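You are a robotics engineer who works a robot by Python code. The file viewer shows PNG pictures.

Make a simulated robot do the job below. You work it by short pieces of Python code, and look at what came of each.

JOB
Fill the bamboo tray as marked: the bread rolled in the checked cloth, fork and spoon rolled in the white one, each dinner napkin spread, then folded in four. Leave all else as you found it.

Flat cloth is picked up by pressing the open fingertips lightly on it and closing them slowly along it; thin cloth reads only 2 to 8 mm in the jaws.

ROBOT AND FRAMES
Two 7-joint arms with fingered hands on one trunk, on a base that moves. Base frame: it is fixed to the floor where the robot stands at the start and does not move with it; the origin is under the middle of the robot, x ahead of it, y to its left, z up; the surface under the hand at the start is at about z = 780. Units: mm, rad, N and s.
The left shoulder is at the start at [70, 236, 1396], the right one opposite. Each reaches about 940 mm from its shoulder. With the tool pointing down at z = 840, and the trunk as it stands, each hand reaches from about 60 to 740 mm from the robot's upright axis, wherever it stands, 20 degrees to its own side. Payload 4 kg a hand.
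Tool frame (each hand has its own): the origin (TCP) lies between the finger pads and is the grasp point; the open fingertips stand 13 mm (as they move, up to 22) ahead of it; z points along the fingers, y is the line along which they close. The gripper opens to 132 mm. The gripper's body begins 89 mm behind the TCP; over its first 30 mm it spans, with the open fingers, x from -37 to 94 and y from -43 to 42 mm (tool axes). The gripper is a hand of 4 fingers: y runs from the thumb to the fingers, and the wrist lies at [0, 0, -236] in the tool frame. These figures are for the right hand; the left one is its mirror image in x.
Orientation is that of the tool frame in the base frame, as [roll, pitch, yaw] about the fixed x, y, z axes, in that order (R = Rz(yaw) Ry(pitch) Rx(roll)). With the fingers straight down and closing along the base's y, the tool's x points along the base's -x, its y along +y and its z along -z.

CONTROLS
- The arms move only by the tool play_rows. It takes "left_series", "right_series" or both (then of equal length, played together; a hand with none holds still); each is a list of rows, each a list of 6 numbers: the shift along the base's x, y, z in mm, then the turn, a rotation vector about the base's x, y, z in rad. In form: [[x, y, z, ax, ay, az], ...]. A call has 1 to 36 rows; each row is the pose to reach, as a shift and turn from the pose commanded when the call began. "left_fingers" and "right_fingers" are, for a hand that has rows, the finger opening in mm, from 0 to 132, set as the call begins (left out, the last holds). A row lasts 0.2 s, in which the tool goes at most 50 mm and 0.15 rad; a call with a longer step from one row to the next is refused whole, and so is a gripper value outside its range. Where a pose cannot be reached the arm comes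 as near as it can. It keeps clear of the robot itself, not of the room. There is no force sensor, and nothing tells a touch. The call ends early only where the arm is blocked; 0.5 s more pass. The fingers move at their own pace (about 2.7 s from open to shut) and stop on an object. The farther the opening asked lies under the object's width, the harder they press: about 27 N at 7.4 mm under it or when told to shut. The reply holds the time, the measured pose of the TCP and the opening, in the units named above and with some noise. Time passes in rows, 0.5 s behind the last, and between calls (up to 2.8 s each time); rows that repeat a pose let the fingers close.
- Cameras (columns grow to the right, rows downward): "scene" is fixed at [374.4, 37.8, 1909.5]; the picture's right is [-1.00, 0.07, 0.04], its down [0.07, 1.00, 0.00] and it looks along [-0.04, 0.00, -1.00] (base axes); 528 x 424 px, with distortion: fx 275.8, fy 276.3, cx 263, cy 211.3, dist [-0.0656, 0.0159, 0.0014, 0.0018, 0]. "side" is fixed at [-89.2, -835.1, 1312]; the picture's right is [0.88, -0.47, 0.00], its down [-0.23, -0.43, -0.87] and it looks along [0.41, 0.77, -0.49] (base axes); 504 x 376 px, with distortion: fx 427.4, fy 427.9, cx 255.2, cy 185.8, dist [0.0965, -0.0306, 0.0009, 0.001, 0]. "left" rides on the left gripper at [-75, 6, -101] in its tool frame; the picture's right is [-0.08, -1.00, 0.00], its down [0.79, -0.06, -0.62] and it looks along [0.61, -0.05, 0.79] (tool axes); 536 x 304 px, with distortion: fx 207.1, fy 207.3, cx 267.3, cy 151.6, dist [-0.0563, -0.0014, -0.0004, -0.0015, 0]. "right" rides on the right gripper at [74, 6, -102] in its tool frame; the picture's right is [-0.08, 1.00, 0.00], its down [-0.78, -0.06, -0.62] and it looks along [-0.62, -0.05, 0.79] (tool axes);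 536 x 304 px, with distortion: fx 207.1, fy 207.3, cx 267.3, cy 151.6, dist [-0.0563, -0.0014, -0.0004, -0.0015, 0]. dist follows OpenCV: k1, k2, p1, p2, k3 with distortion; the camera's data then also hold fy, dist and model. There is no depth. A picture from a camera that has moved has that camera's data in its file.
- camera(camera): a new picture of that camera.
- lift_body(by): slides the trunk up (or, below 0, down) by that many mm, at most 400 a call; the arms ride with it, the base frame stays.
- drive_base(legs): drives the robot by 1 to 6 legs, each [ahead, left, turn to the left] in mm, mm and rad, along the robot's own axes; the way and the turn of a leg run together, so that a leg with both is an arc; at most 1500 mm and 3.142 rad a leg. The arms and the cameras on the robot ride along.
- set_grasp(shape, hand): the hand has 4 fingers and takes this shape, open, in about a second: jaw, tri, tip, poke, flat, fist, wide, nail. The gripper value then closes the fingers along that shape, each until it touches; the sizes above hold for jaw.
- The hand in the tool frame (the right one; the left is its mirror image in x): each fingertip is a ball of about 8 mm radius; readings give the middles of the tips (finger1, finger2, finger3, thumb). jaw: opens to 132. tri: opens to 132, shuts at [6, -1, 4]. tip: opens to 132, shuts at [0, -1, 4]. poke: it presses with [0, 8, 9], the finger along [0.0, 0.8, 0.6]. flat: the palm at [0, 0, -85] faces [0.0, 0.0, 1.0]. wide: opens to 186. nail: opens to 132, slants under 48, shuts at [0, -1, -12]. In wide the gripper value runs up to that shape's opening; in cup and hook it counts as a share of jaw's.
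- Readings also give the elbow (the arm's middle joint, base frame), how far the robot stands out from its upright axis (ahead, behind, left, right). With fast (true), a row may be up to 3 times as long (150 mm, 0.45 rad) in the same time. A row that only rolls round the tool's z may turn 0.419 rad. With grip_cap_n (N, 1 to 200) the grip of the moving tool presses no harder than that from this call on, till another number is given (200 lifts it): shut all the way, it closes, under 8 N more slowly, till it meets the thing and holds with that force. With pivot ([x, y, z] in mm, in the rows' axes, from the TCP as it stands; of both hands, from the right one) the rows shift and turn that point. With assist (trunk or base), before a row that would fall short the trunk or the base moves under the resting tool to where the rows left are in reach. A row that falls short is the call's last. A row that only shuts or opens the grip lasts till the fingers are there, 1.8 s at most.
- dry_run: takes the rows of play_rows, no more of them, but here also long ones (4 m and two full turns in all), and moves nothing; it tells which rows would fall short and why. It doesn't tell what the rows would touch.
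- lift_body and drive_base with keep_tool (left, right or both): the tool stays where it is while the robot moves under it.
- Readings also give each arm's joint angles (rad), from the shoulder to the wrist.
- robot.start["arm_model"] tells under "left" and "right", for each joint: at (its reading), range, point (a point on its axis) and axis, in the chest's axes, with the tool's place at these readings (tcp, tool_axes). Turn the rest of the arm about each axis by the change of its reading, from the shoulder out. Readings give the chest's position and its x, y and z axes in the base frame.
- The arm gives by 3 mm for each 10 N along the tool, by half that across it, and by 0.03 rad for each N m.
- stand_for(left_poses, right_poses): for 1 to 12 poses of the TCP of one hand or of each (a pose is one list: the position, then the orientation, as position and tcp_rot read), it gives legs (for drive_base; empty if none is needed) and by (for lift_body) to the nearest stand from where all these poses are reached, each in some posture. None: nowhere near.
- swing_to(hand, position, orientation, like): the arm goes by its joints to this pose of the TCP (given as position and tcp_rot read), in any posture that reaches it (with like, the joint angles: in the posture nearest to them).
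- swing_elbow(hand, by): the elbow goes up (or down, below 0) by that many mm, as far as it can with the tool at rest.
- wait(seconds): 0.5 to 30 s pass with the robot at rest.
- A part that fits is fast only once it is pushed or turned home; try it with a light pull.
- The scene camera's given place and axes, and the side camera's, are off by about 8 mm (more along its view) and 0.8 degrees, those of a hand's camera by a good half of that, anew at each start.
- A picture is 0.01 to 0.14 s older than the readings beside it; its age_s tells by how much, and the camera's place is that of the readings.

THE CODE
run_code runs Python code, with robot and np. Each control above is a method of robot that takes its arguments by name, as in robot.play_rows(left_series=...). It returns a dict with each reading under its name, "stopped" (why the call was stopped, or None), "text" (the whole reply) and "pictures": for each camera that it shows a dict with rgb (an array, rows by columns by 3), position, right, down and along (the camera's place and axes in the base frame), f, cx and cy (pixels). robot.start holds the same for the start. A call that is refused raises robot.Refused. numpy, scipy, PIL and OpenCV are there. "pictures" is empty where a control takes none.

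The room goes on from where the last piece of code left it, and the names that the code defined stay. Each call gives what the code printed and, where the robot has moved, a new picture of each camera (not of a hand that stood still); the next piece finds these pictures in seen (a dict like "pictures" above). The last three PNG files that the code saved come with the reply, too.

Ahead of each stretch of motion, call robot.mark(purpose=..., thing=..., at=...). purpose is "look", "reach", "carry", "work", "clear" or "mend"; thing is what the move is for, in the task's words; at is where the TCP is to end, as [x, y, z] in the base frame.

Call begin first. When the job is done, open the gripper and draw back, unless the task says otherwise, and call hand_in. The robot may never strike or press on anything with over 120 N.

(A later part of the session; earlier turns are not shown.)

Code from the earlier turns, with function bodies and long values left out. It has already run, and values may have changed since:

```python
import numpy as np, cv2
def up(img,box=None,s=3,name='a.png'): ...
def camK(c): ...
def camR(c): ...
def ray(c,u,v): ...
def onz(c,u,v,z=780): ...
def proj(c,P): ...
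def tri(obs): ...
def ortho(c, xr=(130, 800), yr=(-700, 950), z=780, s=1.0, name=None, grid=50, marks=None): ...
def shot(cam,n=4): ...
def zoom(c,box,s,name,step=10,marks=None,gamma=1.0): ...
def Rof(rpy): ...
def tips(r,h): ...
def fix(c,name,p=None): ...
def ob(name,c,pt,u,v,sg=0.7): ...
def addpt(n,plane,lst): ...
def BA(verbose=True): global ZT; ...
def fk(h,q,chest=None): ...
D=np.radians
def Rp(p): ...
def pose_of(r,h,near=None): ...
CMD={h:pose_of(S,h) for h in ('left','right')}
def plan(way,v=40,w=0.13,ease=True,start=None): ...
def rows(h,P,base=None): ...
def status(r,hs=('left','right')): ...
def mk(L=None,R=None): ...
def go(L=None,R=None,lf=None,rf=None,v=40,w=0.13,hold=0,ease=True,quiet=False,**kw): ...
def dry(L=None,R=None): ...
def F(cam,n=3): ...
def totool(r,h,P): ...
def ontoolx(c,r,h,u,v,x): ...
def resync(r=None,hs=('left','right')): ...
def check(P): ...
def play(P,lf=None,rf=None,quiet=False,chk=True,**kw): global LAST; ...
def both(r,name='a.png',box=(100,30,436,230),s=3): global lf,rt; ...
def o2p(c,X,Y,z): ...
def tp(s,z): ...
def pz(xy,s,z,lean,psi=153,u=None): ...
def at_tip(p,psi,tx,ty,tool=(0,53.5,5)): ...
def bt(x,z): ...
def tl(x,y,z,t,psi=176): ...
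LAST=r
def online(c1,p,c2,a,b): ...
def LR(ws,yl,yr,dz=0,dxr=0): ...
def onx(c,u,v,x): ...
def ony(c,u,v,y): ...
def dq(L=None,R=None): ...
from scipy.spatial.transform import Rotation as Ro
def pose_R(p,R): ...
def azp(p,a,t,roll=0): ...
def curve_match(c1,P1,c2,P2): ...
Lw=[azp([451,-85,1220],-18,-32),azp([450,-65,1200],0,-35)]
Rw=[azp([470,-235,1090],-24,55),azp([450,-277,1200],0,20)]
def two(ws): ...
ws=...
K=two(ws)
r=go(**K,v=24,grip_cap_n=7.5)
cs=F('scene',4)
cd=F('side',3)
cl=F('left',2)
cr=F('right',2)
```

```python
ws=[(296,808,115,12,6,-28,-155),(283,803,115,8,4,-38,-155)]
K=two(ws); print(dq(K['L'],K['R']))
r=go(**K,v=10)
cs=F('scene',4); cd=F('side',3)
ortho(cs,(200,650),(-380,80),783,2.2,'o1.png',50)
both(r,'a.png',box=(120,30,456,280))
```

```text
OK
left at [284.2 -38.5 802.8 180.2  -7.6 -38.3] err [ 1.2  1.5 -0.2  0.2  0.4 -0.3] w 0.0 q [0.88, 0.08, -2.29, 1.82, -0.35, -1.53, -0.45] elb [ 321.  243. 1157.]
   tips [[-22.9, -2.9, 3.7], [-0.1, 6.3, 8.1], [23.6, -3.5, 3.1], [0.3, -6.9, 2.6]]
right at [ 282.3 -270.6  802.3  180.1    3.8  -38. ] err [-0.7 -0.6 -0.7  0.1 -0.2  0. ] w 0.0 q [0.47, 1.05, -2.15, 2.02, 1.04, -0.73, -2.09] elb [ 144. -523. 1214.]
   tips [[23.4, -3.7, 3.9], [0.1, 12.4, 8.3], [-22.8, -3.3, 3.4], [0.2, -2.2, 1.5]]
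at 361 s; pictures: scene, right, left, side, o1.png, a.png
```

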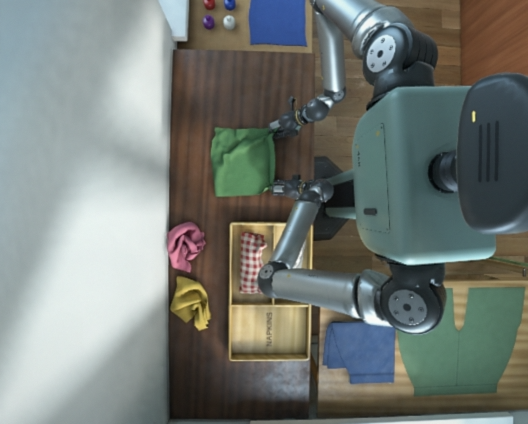

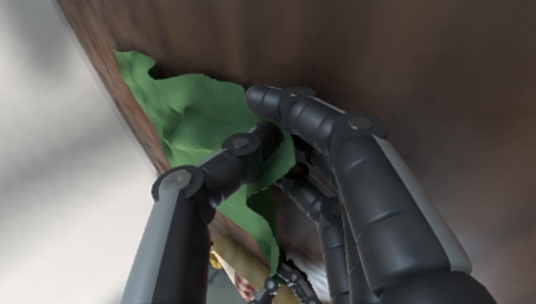

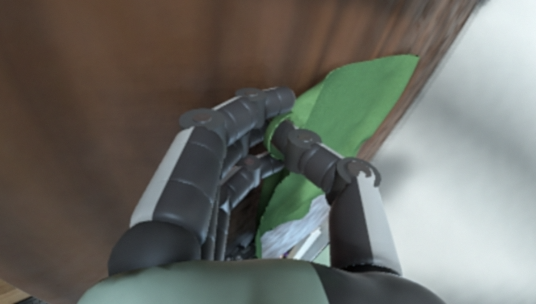

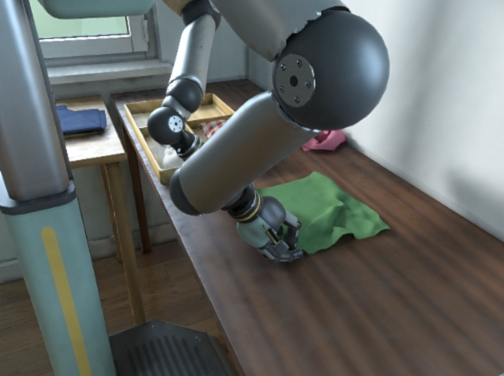

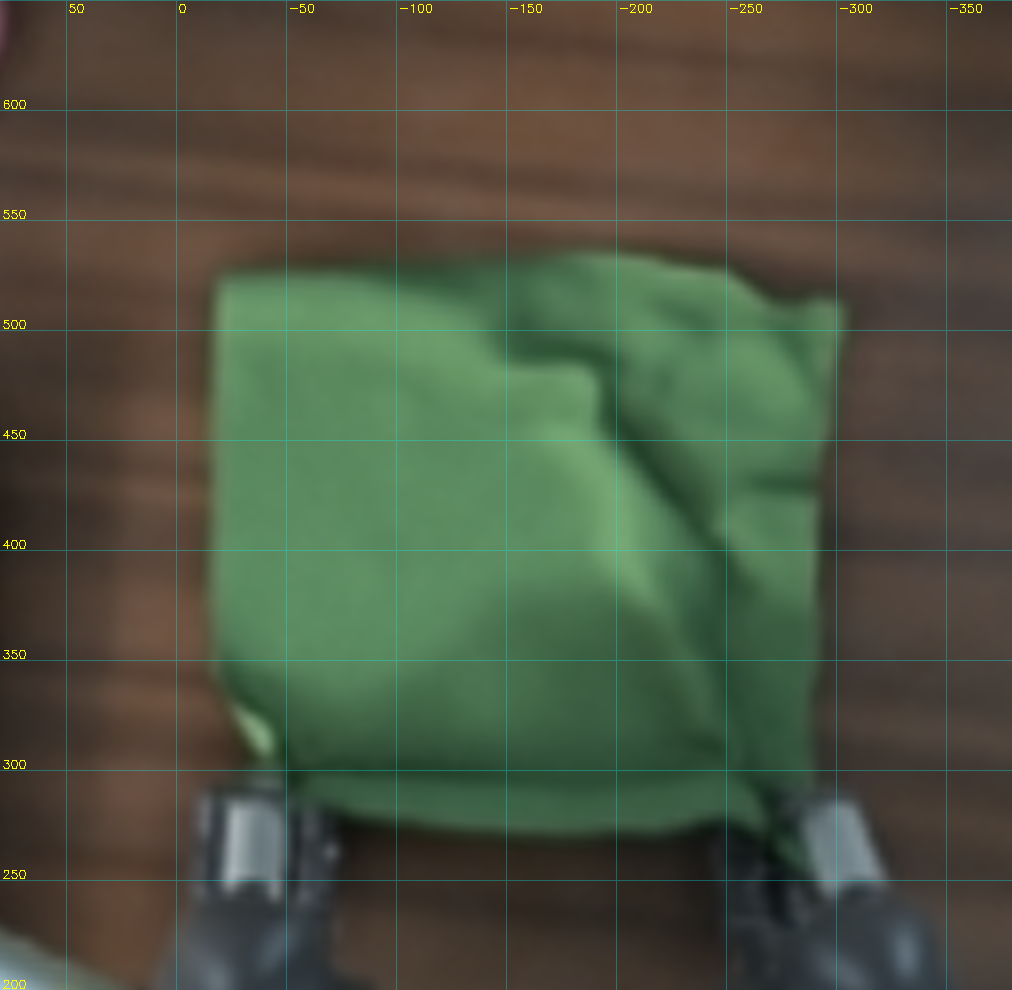

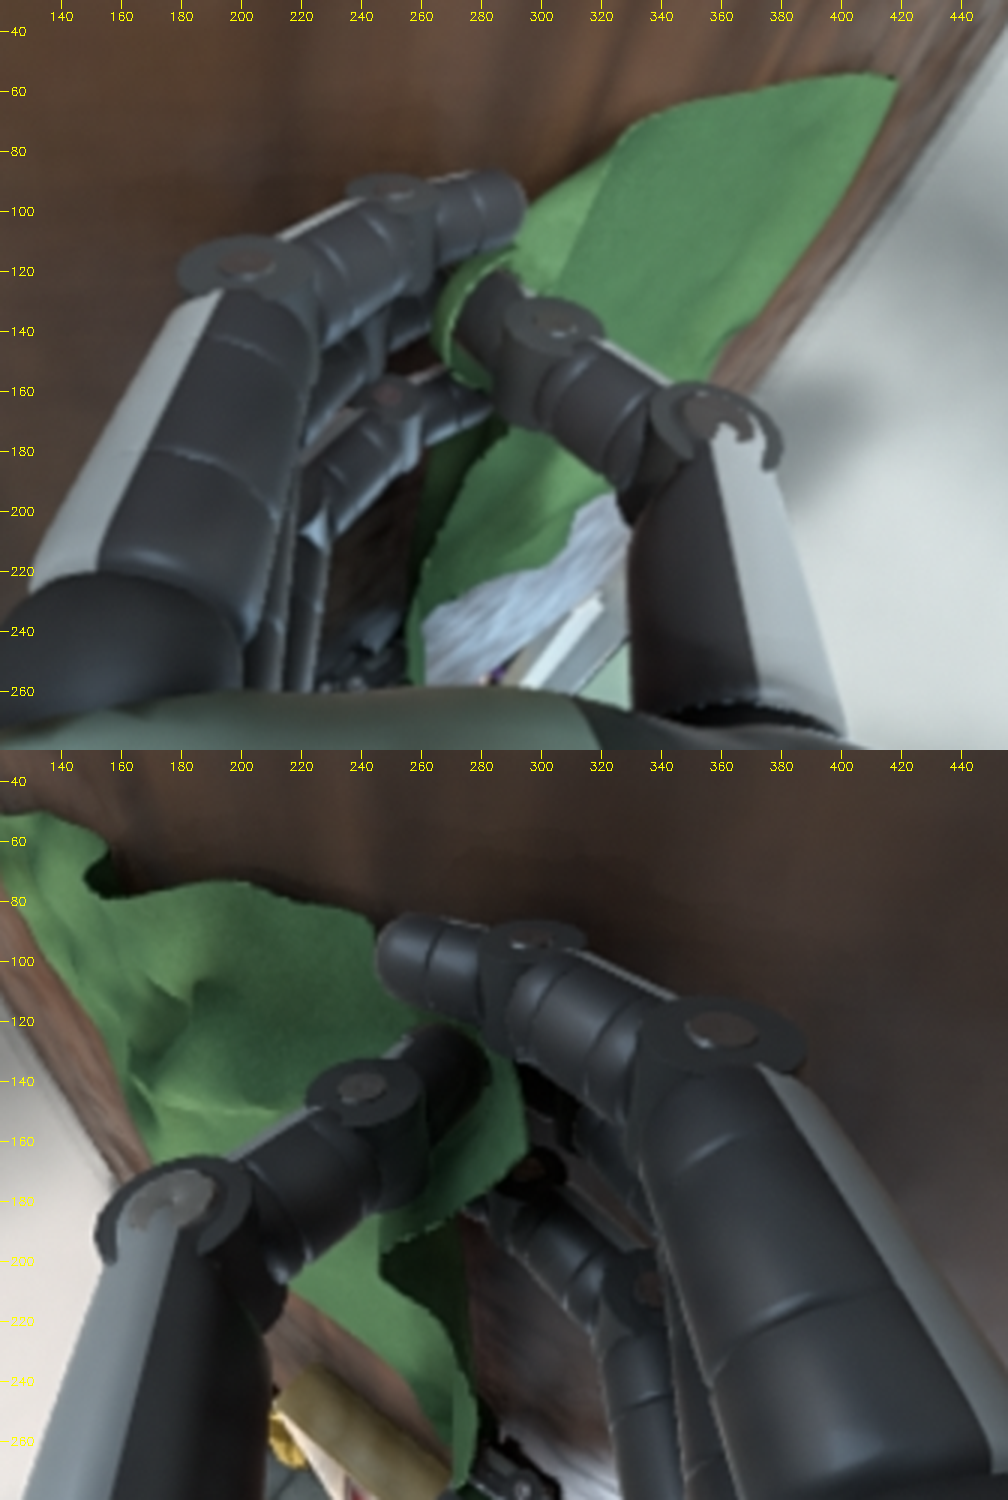

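```python
robot.mark(purpose='clear',thing='green napkin',at=[300,-155,880])
K=two([(278,812,117,8,4,-37,-155)])
r=go(**K,lf=30,rf=30,v=3,ease=False,hold=1,quiet=True)
K=two([(258,826,125,8,4,-28,-155),(250,860,140,8,4,-10,-155),(280,890,170,4,2,0,-155)]); print(dq(K['L'],K['R']))
r=go(**K,v=15)
cs=F('scene',4); cd=F('side',3)
ortho(cs,(200,650),(-380,80),783,2.2,'o1.png',50)
both(r,'a.png',box=(0,0,536,304),s=2)
zoom(cd,(230,150,420,280),5.5,'s1.png',gamma=0.7)
```

```text
OK
left at [280.8  15.9 889.7 180.3  -3.7  -0.3] err [ 0.8  0.9 -0.3  0.3  0.3 -0.3] w 30.0 q [-0.37, -0.12, -0.4, 2.11, -0.74, -1.85, -2.08] elb [ -29.  180. 1064.]
   tips [[-23.2, 23.1, 5.6], [0.0, 22.8, 4.9], [22.9, 23.3, 5.6], [-0.8, -26.2, 3.5]]
right at [ 278.1 -327.5  890.6  180.     2.2   -0. ] err [-1.9 -2.5  0.6  0.   0.2 -0. ] w 29.9 q [1.09, 1.33, -1.83, 2.25, -1.0, -0.5, -0.8] elb [ 167. -568. 1339.]
   tips [[22.9, 23.2, 4.8], [-0.6, 23.2, 4.6], [-22.8, 22.6, 4.2], [0.3, -25.0, 4.2]]
at 365 s; pictures: scene, right, left, side, o1.png, a.png, s1.png
```

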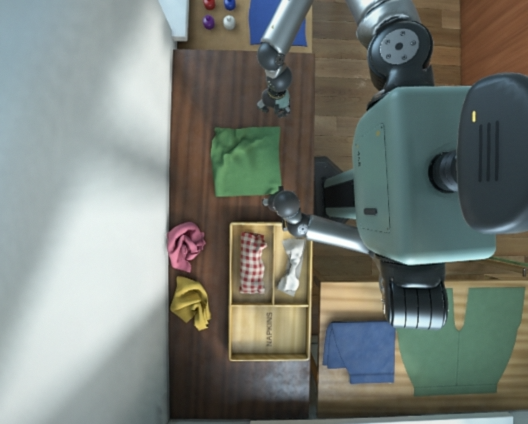

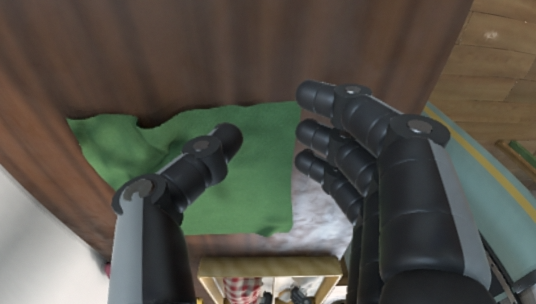

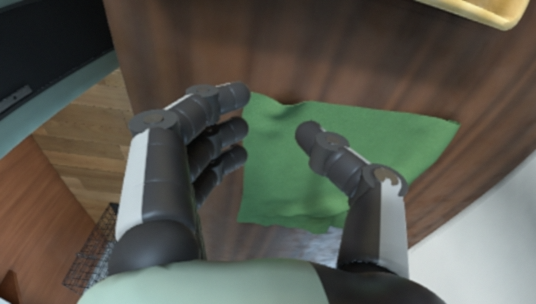

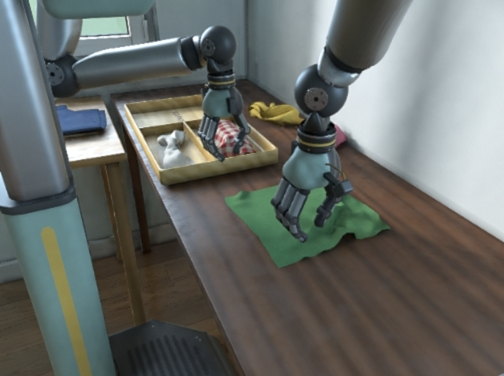

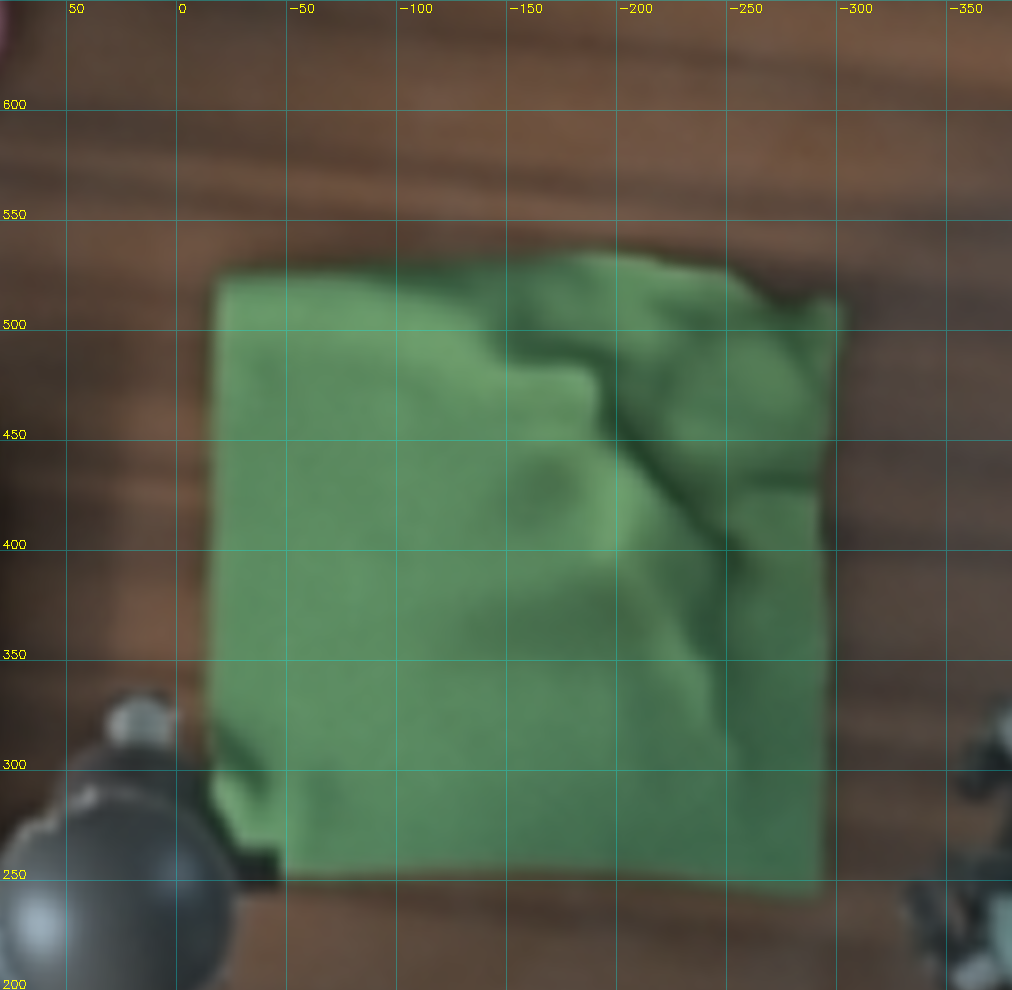

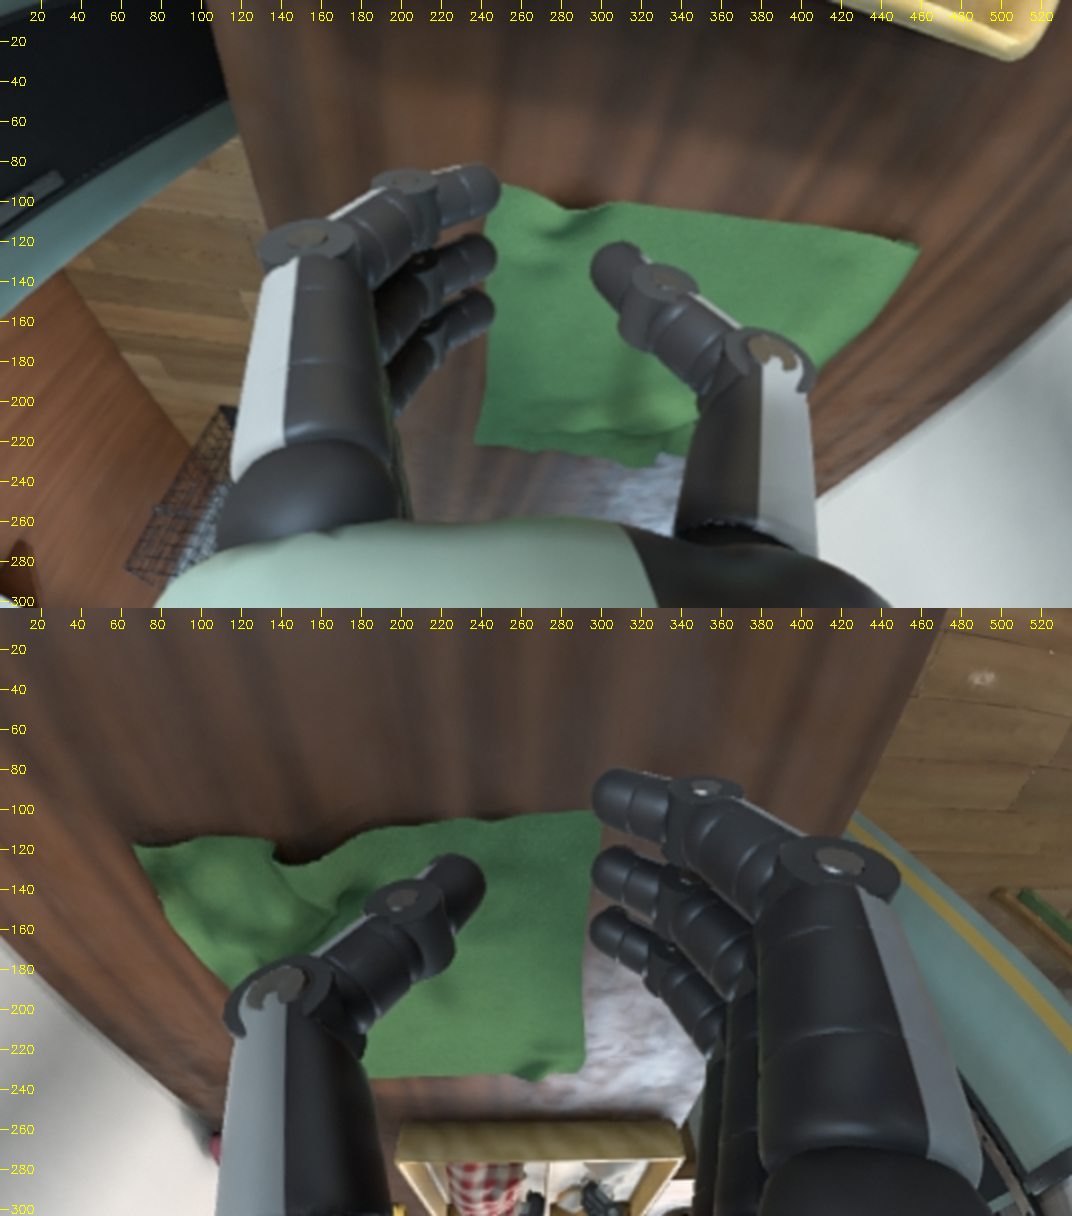

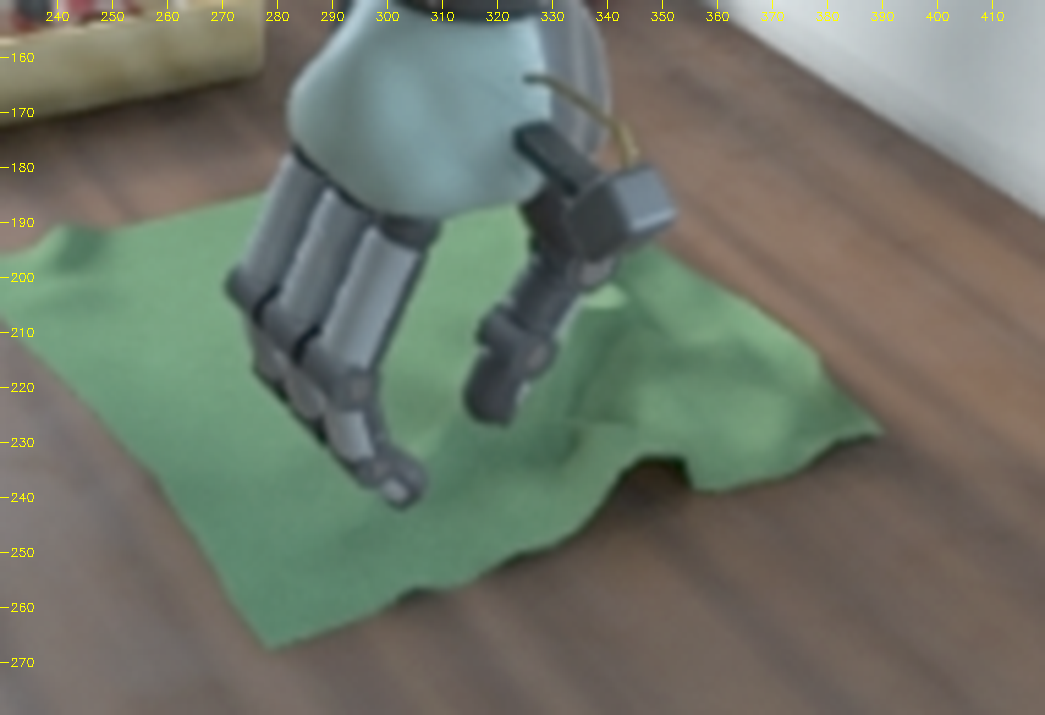

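```python
cr=F('right',4); cl=F('left',4); cd=F('side',5); cs=F('scene',5)
print('FR',tri([(cr,65.5,118),(cd,390,228.5)]),'NR',onz(cd,278,267.5,782).round(1),onz(cr,297,100,782).round(1))
print('FL',onz(cl,459,124,782).round(1),'NL',onz(cd,224.5,198,782).round(1),onz(cr,291,230,782).round(1))
print('edge ridge',tri([(cr,146,128),(cd,349,232.5)]))
zoom(cs,(200,115,290,205),11,'c.png',gamma=0.8)
zoom(cr,(55,90,235,240),5.5,'r.png',gamma=0.8)
```

```text
FR (array([ 515.6, -297.7,  786. ]), [1.0626705042166391, 1.0626705042165696]) NR [ 243.  -293.5  782. ] [ 247.3 -292.7  782. ]
FL [533.3 -24.3 782. ] NL [257.5 -14.5 782. ] [254.7 -19.1 782. ]
edge ridge (array([ 419.2, -279.4,  794.3]), [1.0418175300922832, 1.0418175300920873])
at 365 s; pictures: c.png, r.png
```

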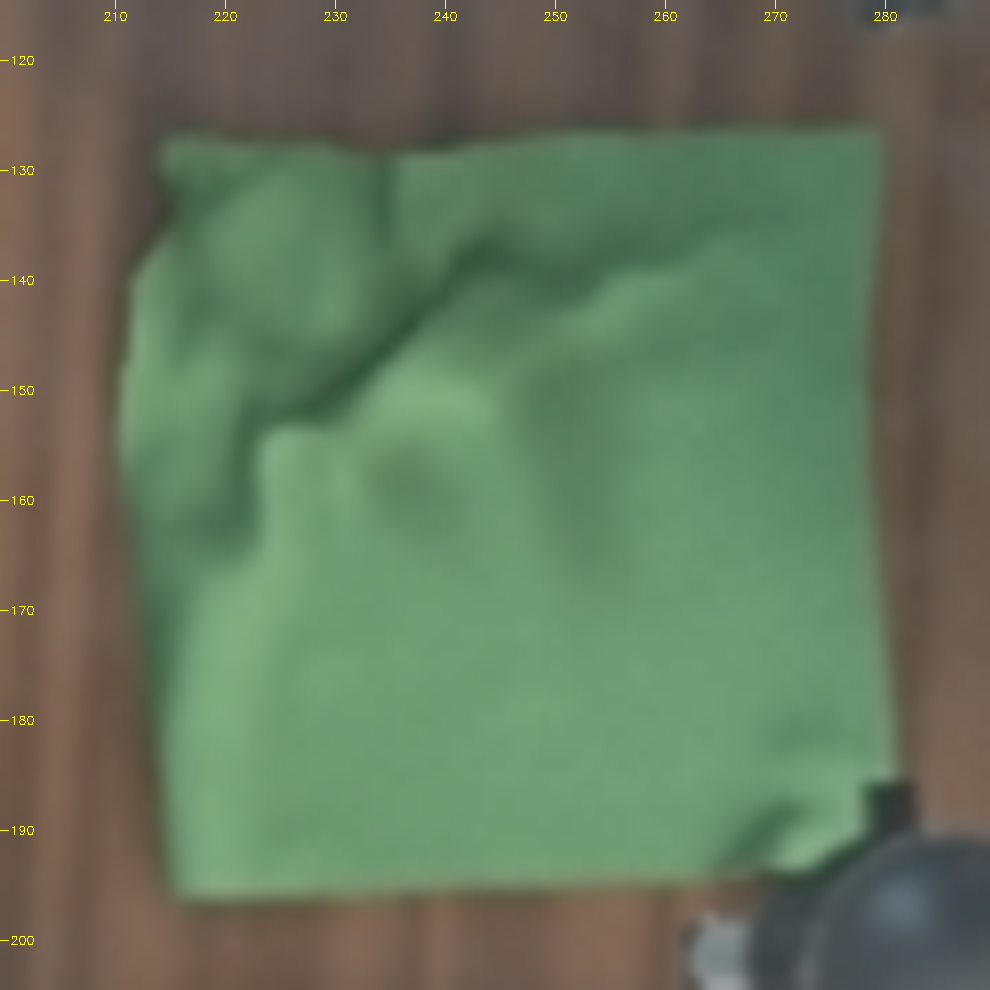

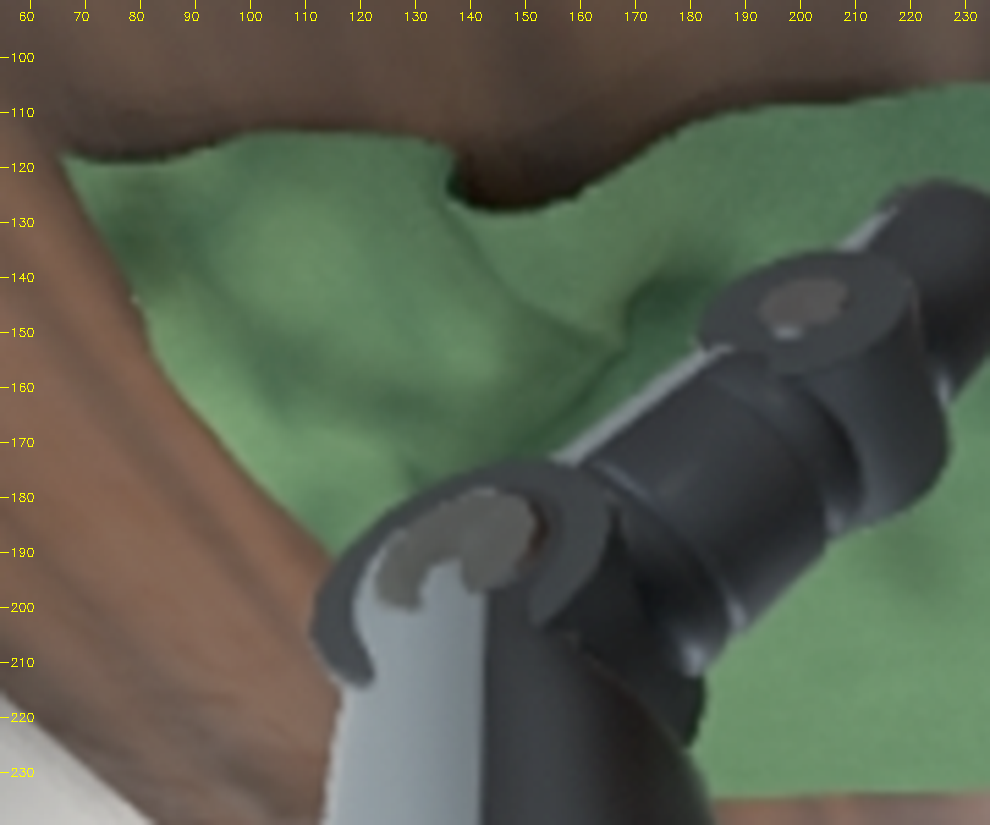

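```python
print('peak',tri([(cs,223.3,153.5),(cd,344,203.5)]))
print('junction',tri([(cr,167,153),(cs,240,141)]))
print(LAST['left_joint angles'],LAST['left_elbow'])
```

```text
peak (array([ 479.7, -188.3,  797.4]), [0.8392655936667018, 0.8392655936665809])
junction (array([ 410.5, -237.9,  790.8]), [0.4568399208191513, 0.456839920818974])
[-0.37, -0.124, -0.396, 2.112, -0.744, -1.852, -2.082] [-28.7, 180.4, 1064.0]
at 365 s; pictures: none, as the robot has not moved
```

```python
robot.mark(purpose='reach',thing='green napkin',at=[386,-157,791])
def rot_of(p): return Ro.from_matrix(Rp(p)).as_euler('xyz').tolist()
tgt=[380,-50,880,178,0,2]
r=robot.swing_to(hand='left',position=tgt[:3],orientation=rot_of(tgt),like=[1.25,0.0,-1.95,1.5,-1.17,-0.2,-0.05])
print(r['stopped'],r['left_position'],r['left_joint angles'],r['left_elbow'])
CMD['left']=np.array(tgt,float)
r=go(L=[[387,-62,835,178,0,2.2],[388,-64,806,178,0,2.2]],R=[[372,-256,850,178,0,2.2],[379,-248,808,178,0,2.2]],lf=46,rf=46,v=[35,15],grip_cap_n=7.5)
both(r,'a.png',box=(0,0,536,304),s=2)
```

```text
None [380.8, -49.2, 881.0] [1.316, 0.023, -1.932, 1.606, -1.213, -0.236, -0.026] [403.3, 212.5, 1294.6]
left at [387.5 -64.2 807.  177.9   0.1   2.2] err [-0.5 -0.2  1.  -0.1  0.1 -0. ] w 44.8 q [1.19, -0.06, -2.02, 1.35, -1.09, -0.25, -0.18] elb [ 386.  184. 1255.]
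   tips [[-22.8, 30.9, 5.0], [-0.1, 31.9, 5.0], [22.3, 31.3, 5.2], [0.9, -31.7, 4.0]]
right at [ 377.3 -248.6  806.3  178.1    0.     2.1] err [-1.7 -0.6 -1.7  0.1  0.  -0.1] w 44.7 q [1.07, 0.84, -1.83, 1.8, -1.02, -0.43, -0.66] elb [ 288. -474. 1266.]
   tips [[23.2, 30.8, 5.0], [0.5, 31.1, 4.9], [-22.8, 31.1, 5.5], [-0.5, -31.8, 3.9]]
at 372 s; pictures: scene, right, left, side, a.png
```

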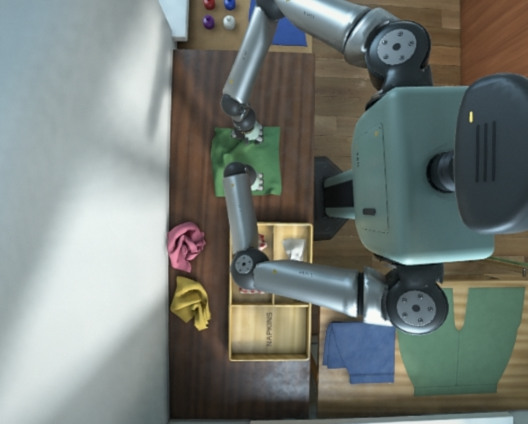

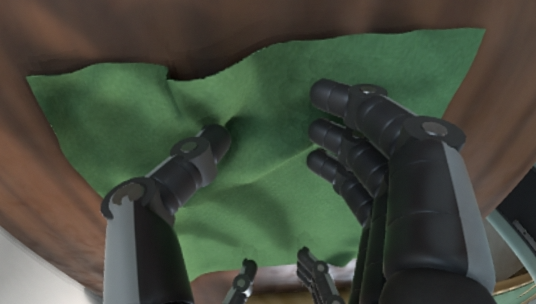

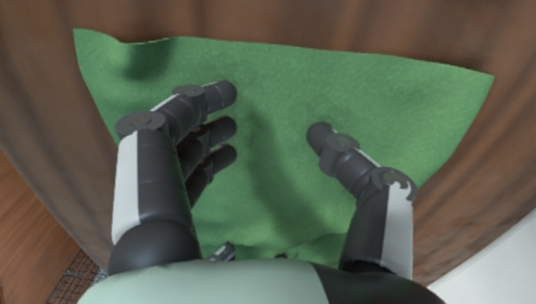

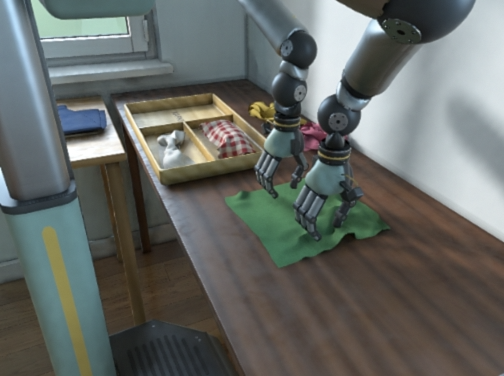

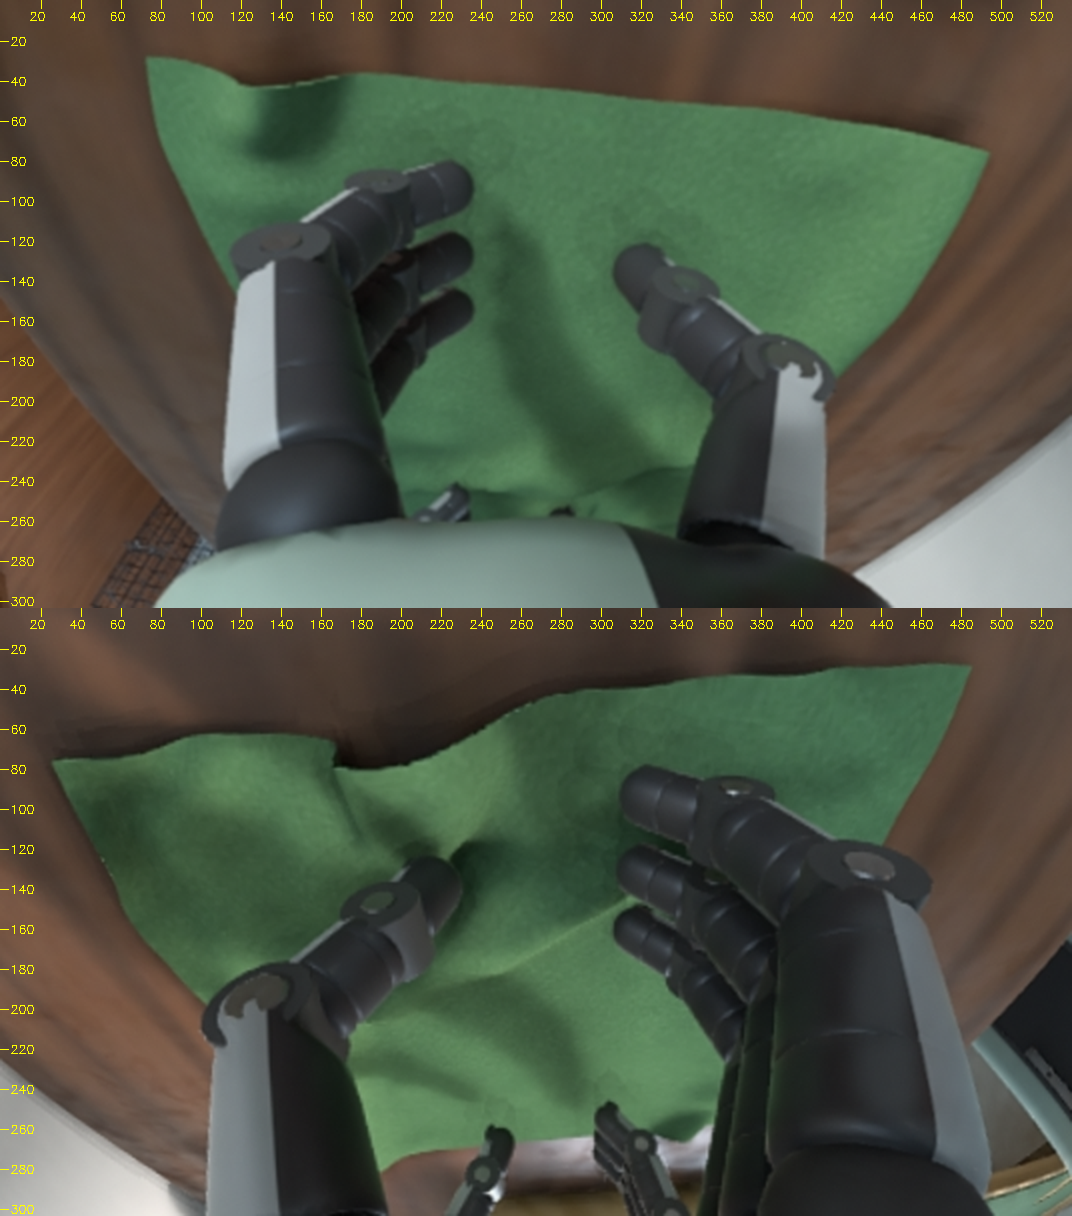

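```python
cl=F('left',2); cr=F('right',2)
NL,FL=onz(cl,72,28,782),onz(cl,494,75,782); NR,FR=onz(cr,485,28,782),onz(cr,26,75.5,785)
print(NL.round(1),FL.round(1),NR.round(1),FR.round(1),(NL+FL)/2,(NR+FR)/2)
def pinch2(pl,pr,psi=178,zl=791.3,zr=790.0):
    u=-np.array([np.cos(psi*D),np.sin(psi*D)])
    r=go(L=[[pl[0],pl[1],zl,psi,0,2.2]],R=[[pr[0],pr[1],zr,psi,0,2.2]],v=8,quiet=True)
    print(tips(r,'left'),tips(r,'right'))
    a=np.array(pl[:2])+20*u; b=np.array(pr[:2])+20*u
    return go(L=[[a[0],a[1],zl,psi,0,2.2]],R=[[b[0],b[1],zr,psi,0,2.2]],lf=0,rf=0,v=3.5,ease=False,hold=3,grip_cap_n=7.5)
ml=(NL+FL)/2; mr=(NR+FR)/2
pl=ml+(mr-ml)*0.165; pr=mr+(ml-mr)*0.165; pl[0]-=2; pr[0]+=2; print(pl,pr)
r=pinch2(pl,pr)
both(r,'a.png',box=(0,0,536,304),s=2)
```

```text
[262.1  -9.6 782. ] [533.3 -20.4 782. ] [ 242.9 -290.9  782. ] [ 515.9 -297.8  785. ] [397.7 -15.  782. ] [ 379.4 -294.4  783.5]
[392.7 -61.1 782.2] [ 384.4 -248.3  783.3]
Traceback (most recent call last):
  File "code145", line 12, in <module>
    r=pinch2(pl,pr)
  File "code145", line 5, in pinch2
    u=-np.array([np.cos(psi*D),np.sin(psi*D)])
                        ~~~^~
TypeError: unsupported operand type(s) for *: 'int' and 'numpy.ufunc'
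at 372 s; pictures: none, as the robot has not moved
```

```python
def pinch2(pl,pr,psi=178,zl=791.3,zr=790.0):
    u=-np.array([np.cos(D(psi)),np.sin(D(psi))])
    r=go(L=[[pl[0],pl[1],zl,psi,0,2.2]],R=[[pr[0],pr[1],zr,psi,0,2.2]],v=8,quiet=True)
    print(tips(r,'left'),tips(r,'right'))
    a=np.array(pl[:2])+20*u; b=np.array(pr[:2])+20*u
    return go(L=[[a[0],a[1],zl,psi,0,2.2]],R=[[b[0],b[1],zr,psi,0,2.2]],lf=0,rf=0,v=3.5,ease=False,hold=3,grip_cap_n=7.5)
pl[0]=391.5
r=pinch2(pl,pr,psi=177)
both(r,'a.png',box=(0,0,536,304),s=2)
```

```text
[[363.1 -36.2 790. ]
 [360.8 -58.8 789.9]
 [360.2 -81.2 789.6]
 [422.7 -62.3 790.1]] [[ 351.9 -270.1  789.6]
 [ 352.8 -247.4  789.7]
 [ 354.  -224.1  789.2]
 [ 414.  -249.9  789.8]]
left at [411.3 -62.1 796.3 176.7   0.2   2. ] err [-0.2  0.   5.  -0.3  0.2 -0.2] w 0.1 q [1.18, -0.08, -2.03, 1.24, -1.06, -0.2, -0.28] elb [ 381.  180. 1254.]
   tips [[-22.7, 1.0, 5.8], [-0.3, 4.9, 6.5], [22.3, 2.4, 6.2], [-0.2, -10.2, 3.8]]
right at [ 408.1 -249.6  795.3  177.2    0.1    1.7] err [ 3.7 -0.3  5.3  0.2  0.1 -0.5] w 0.0 q [1.06, 0.79, -1.81, 1.68, -1.0, -0.39, -0.7] elb [ 296. -463. 1260.]
   tips [[23.5, 6.3, 5.3], [0.3, 10.9, 5.9], [-22.6, 4.5, 4.5], [-0.3, -8.9, 4.3]]
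at 376 s; pictures: scene, right, left, side, a.png
```

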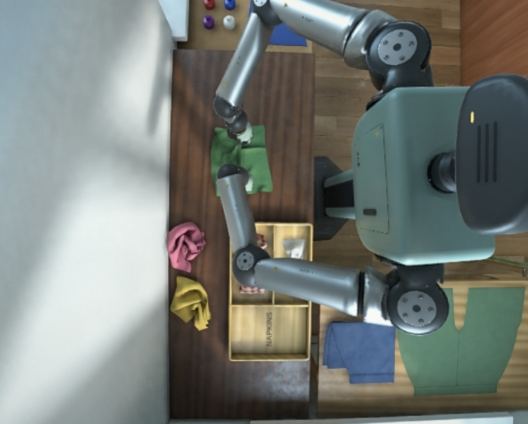

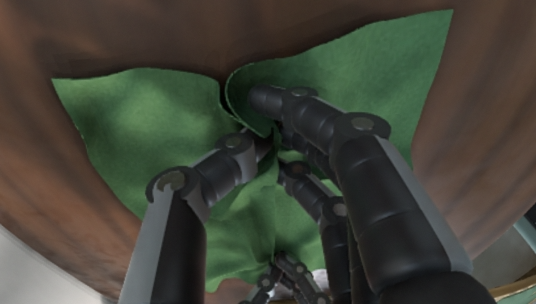

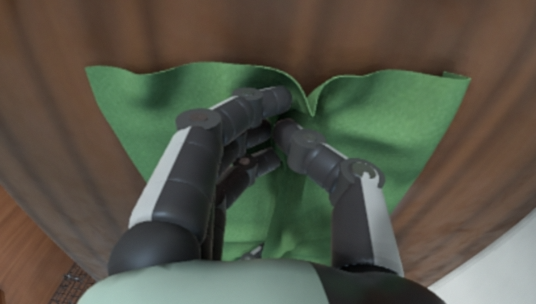

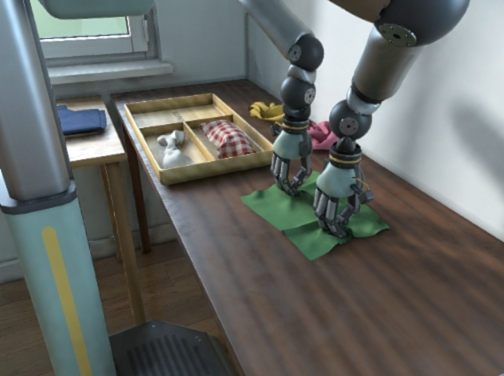

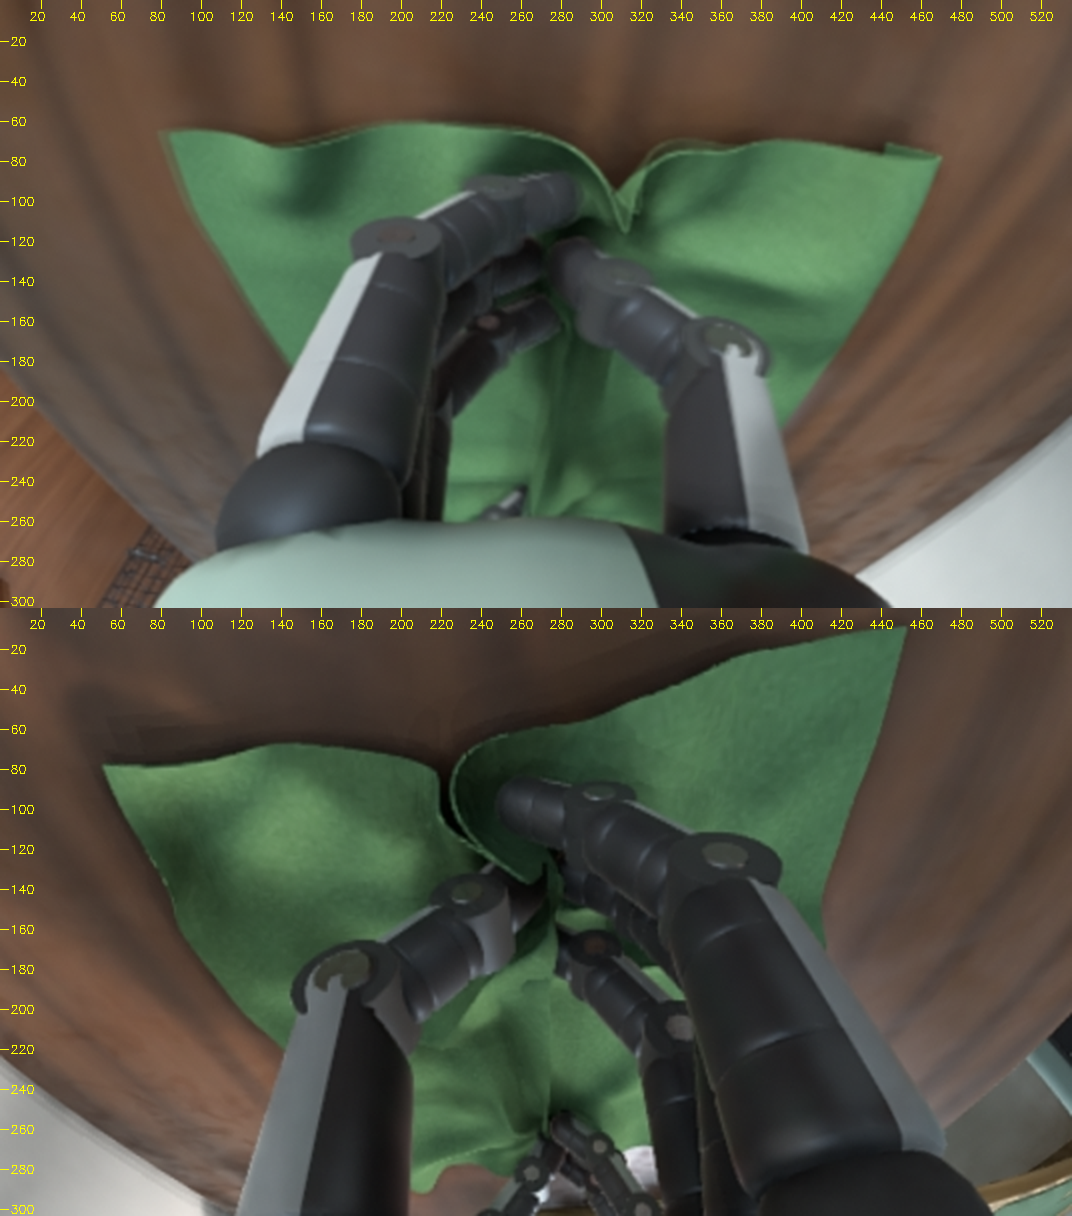

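```python
cl=F('left',2); cr=F('right',2)
print(onz(cl,85,66,782).round(0),onz(cl,470,78,782).round(0),onz(cr,453,9,782).round(0),onz(cr,51,79,785).round(0))
robot.mark(purpose='work',thing='green napkin',at=[335,-110,800])
r=go(L=[[413,-60,825,177,0,1]],R=[[406,-248,825,177,0,1]],v=8,grip_cap_n=8)
both(r,'a.png',box=(100,30,436,260),s=2.4)
cd=F('side',3); zoom(cd,(230,150,420,280),5.5,'s1.png',gamma=0.7)
```

```text
[296. -25. 782.] [531. -22. 782.] [ 306. -302.  782.] [ 515. -299.  785.]
left at [411.5 -60.1 824.9 176.7   0.2   1.2] err [-1.5 -0.1 -0.1 -0.3  0.2  0.2] w 0.1 q [1.24, -0.05, -1.99, 1.35, -1.11, -0.22, -0.21] elb [ 393.  192. 1269.]
   tips [[-22.9, -1.6, 4.6], [-0.4, 8.7, 5.4], [22.3, -1.5, 3.5], [-0.9, -9.2, 4.5]]
right at [ 405.2 -248.4  826.   177.1   -0.3    1.2] err [-0.8 -0.4  1.   0.1 -0.3  0.2] w 0.0 q [1.12, 0.83, -1.82, 1.78, -1.06, -0.4, -0.63] elb [ 302. -471. 1277.]
   tips [[22.3, -1.4, 3.6], [-0.3, 12.3, 6.3], [-22.6, -2.1, 3.8], [-0.1, -5.3, 3.4]]
at 378 s; pictures: scene, right, left, side, a.png, s1.png
```

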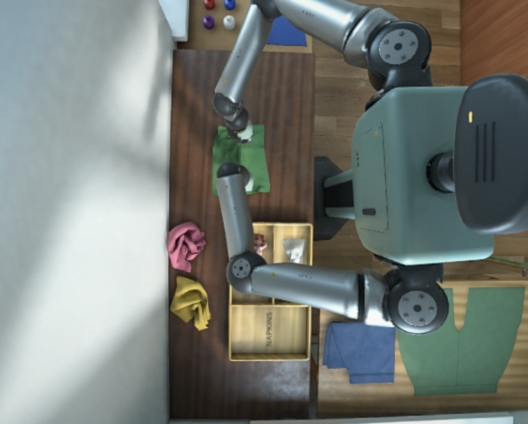

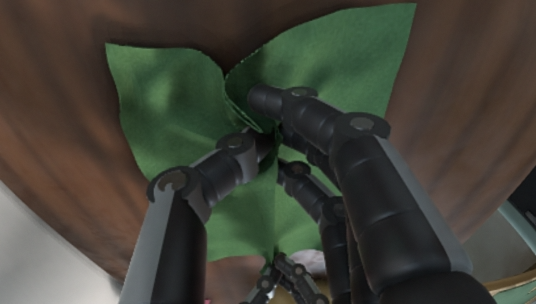

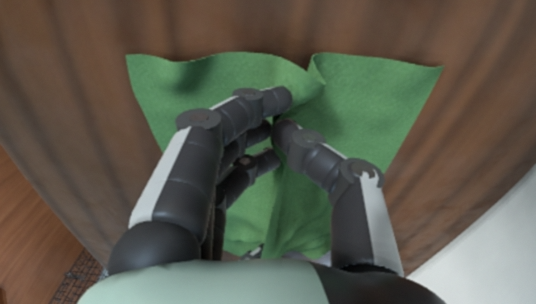

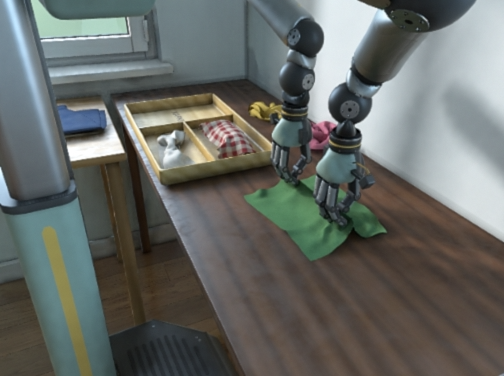

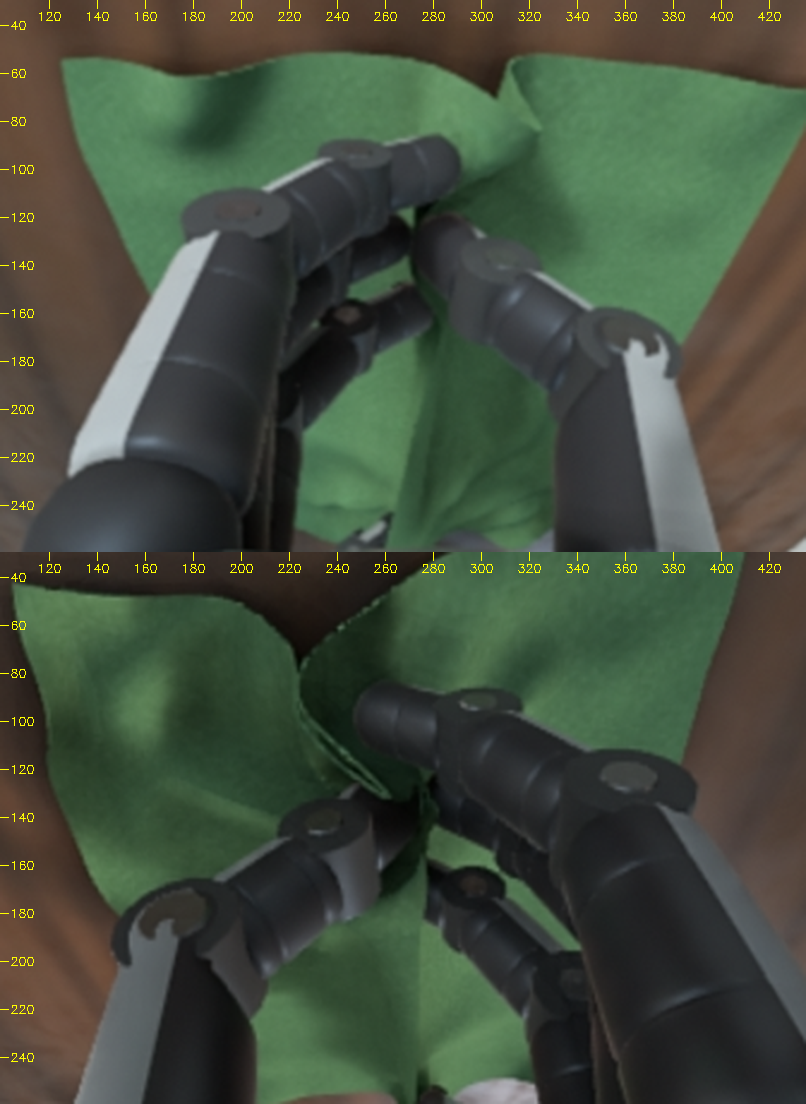

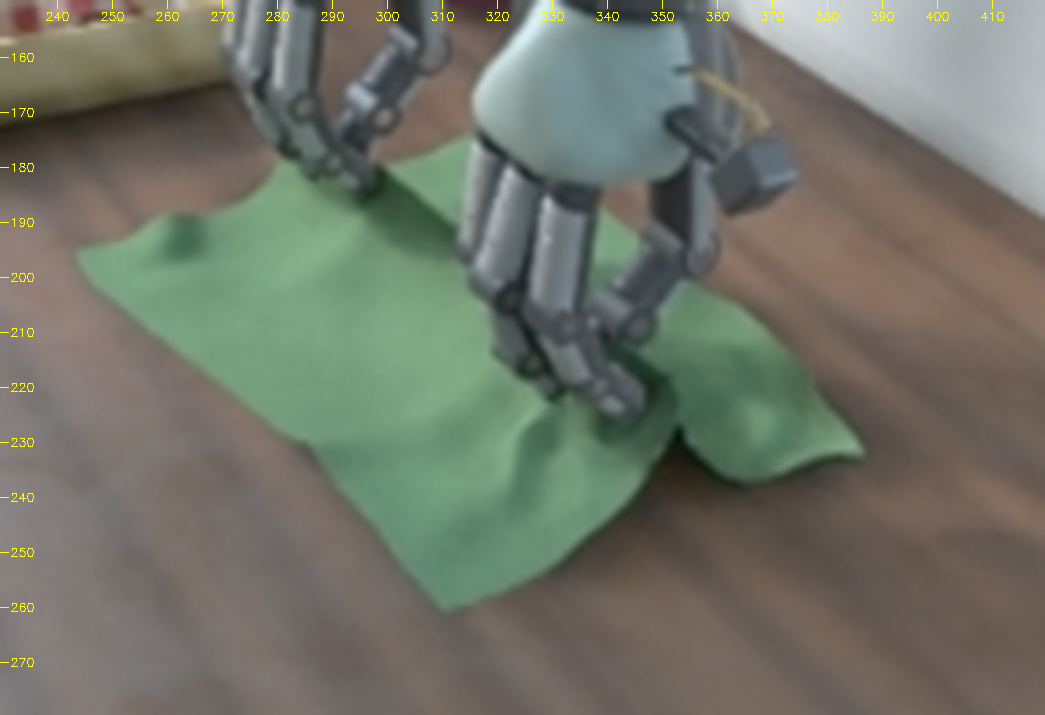

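```python
r=go(L=[[430,-45,880,177,0,0],[465,-15,942,177,0,0]],R=[[423,-233,880,177,0,0],[455,-203,942,177,0,0]],v=14,hold=2)
both(r,'a.png',box=(100,0,436,230),s=2.4)
cd=F('side',4); zoom(cd,(260,80,420,230),6.5,'s1.png',gamma=0.7)
```

```text
left at [464.2 -14.9 942.  176.8   0.3   0.3] err [-0.8  0.1  0.  -0.2  0.3  0.3] w 0.1 q [1.46, 0.12, -1.87, 1.57, -1.26, -0.11, -0.18] elb [ 413.  248. 1348.]
   tips [[-22.9, -1.6, 4.6], [-0.4, 8.7, 5.4], [22.3, -1.5, 3.5], [-0.9, -9.2, 4.5]]
right at [ 455.7 -203.1  942.1  177.1   -0.2   -0.1] err [ 0.7 -0.1  0.1  0.1 -0.2 -0.1] w 0.0 q [1.44, 0.73, -1.85, 1.9, -1.25, -0.22, -0.37] elb [ 344. -446. 1350.]
   tips [[22.3, -1.4, 3.6], [-0.3, 12.3, 6.3], [-22.6, -2.1, 3.8], [-0.1, -5.3, 3.4]]
at 381 s; pictures: scene, right, left, side, a.png, s1.png
```

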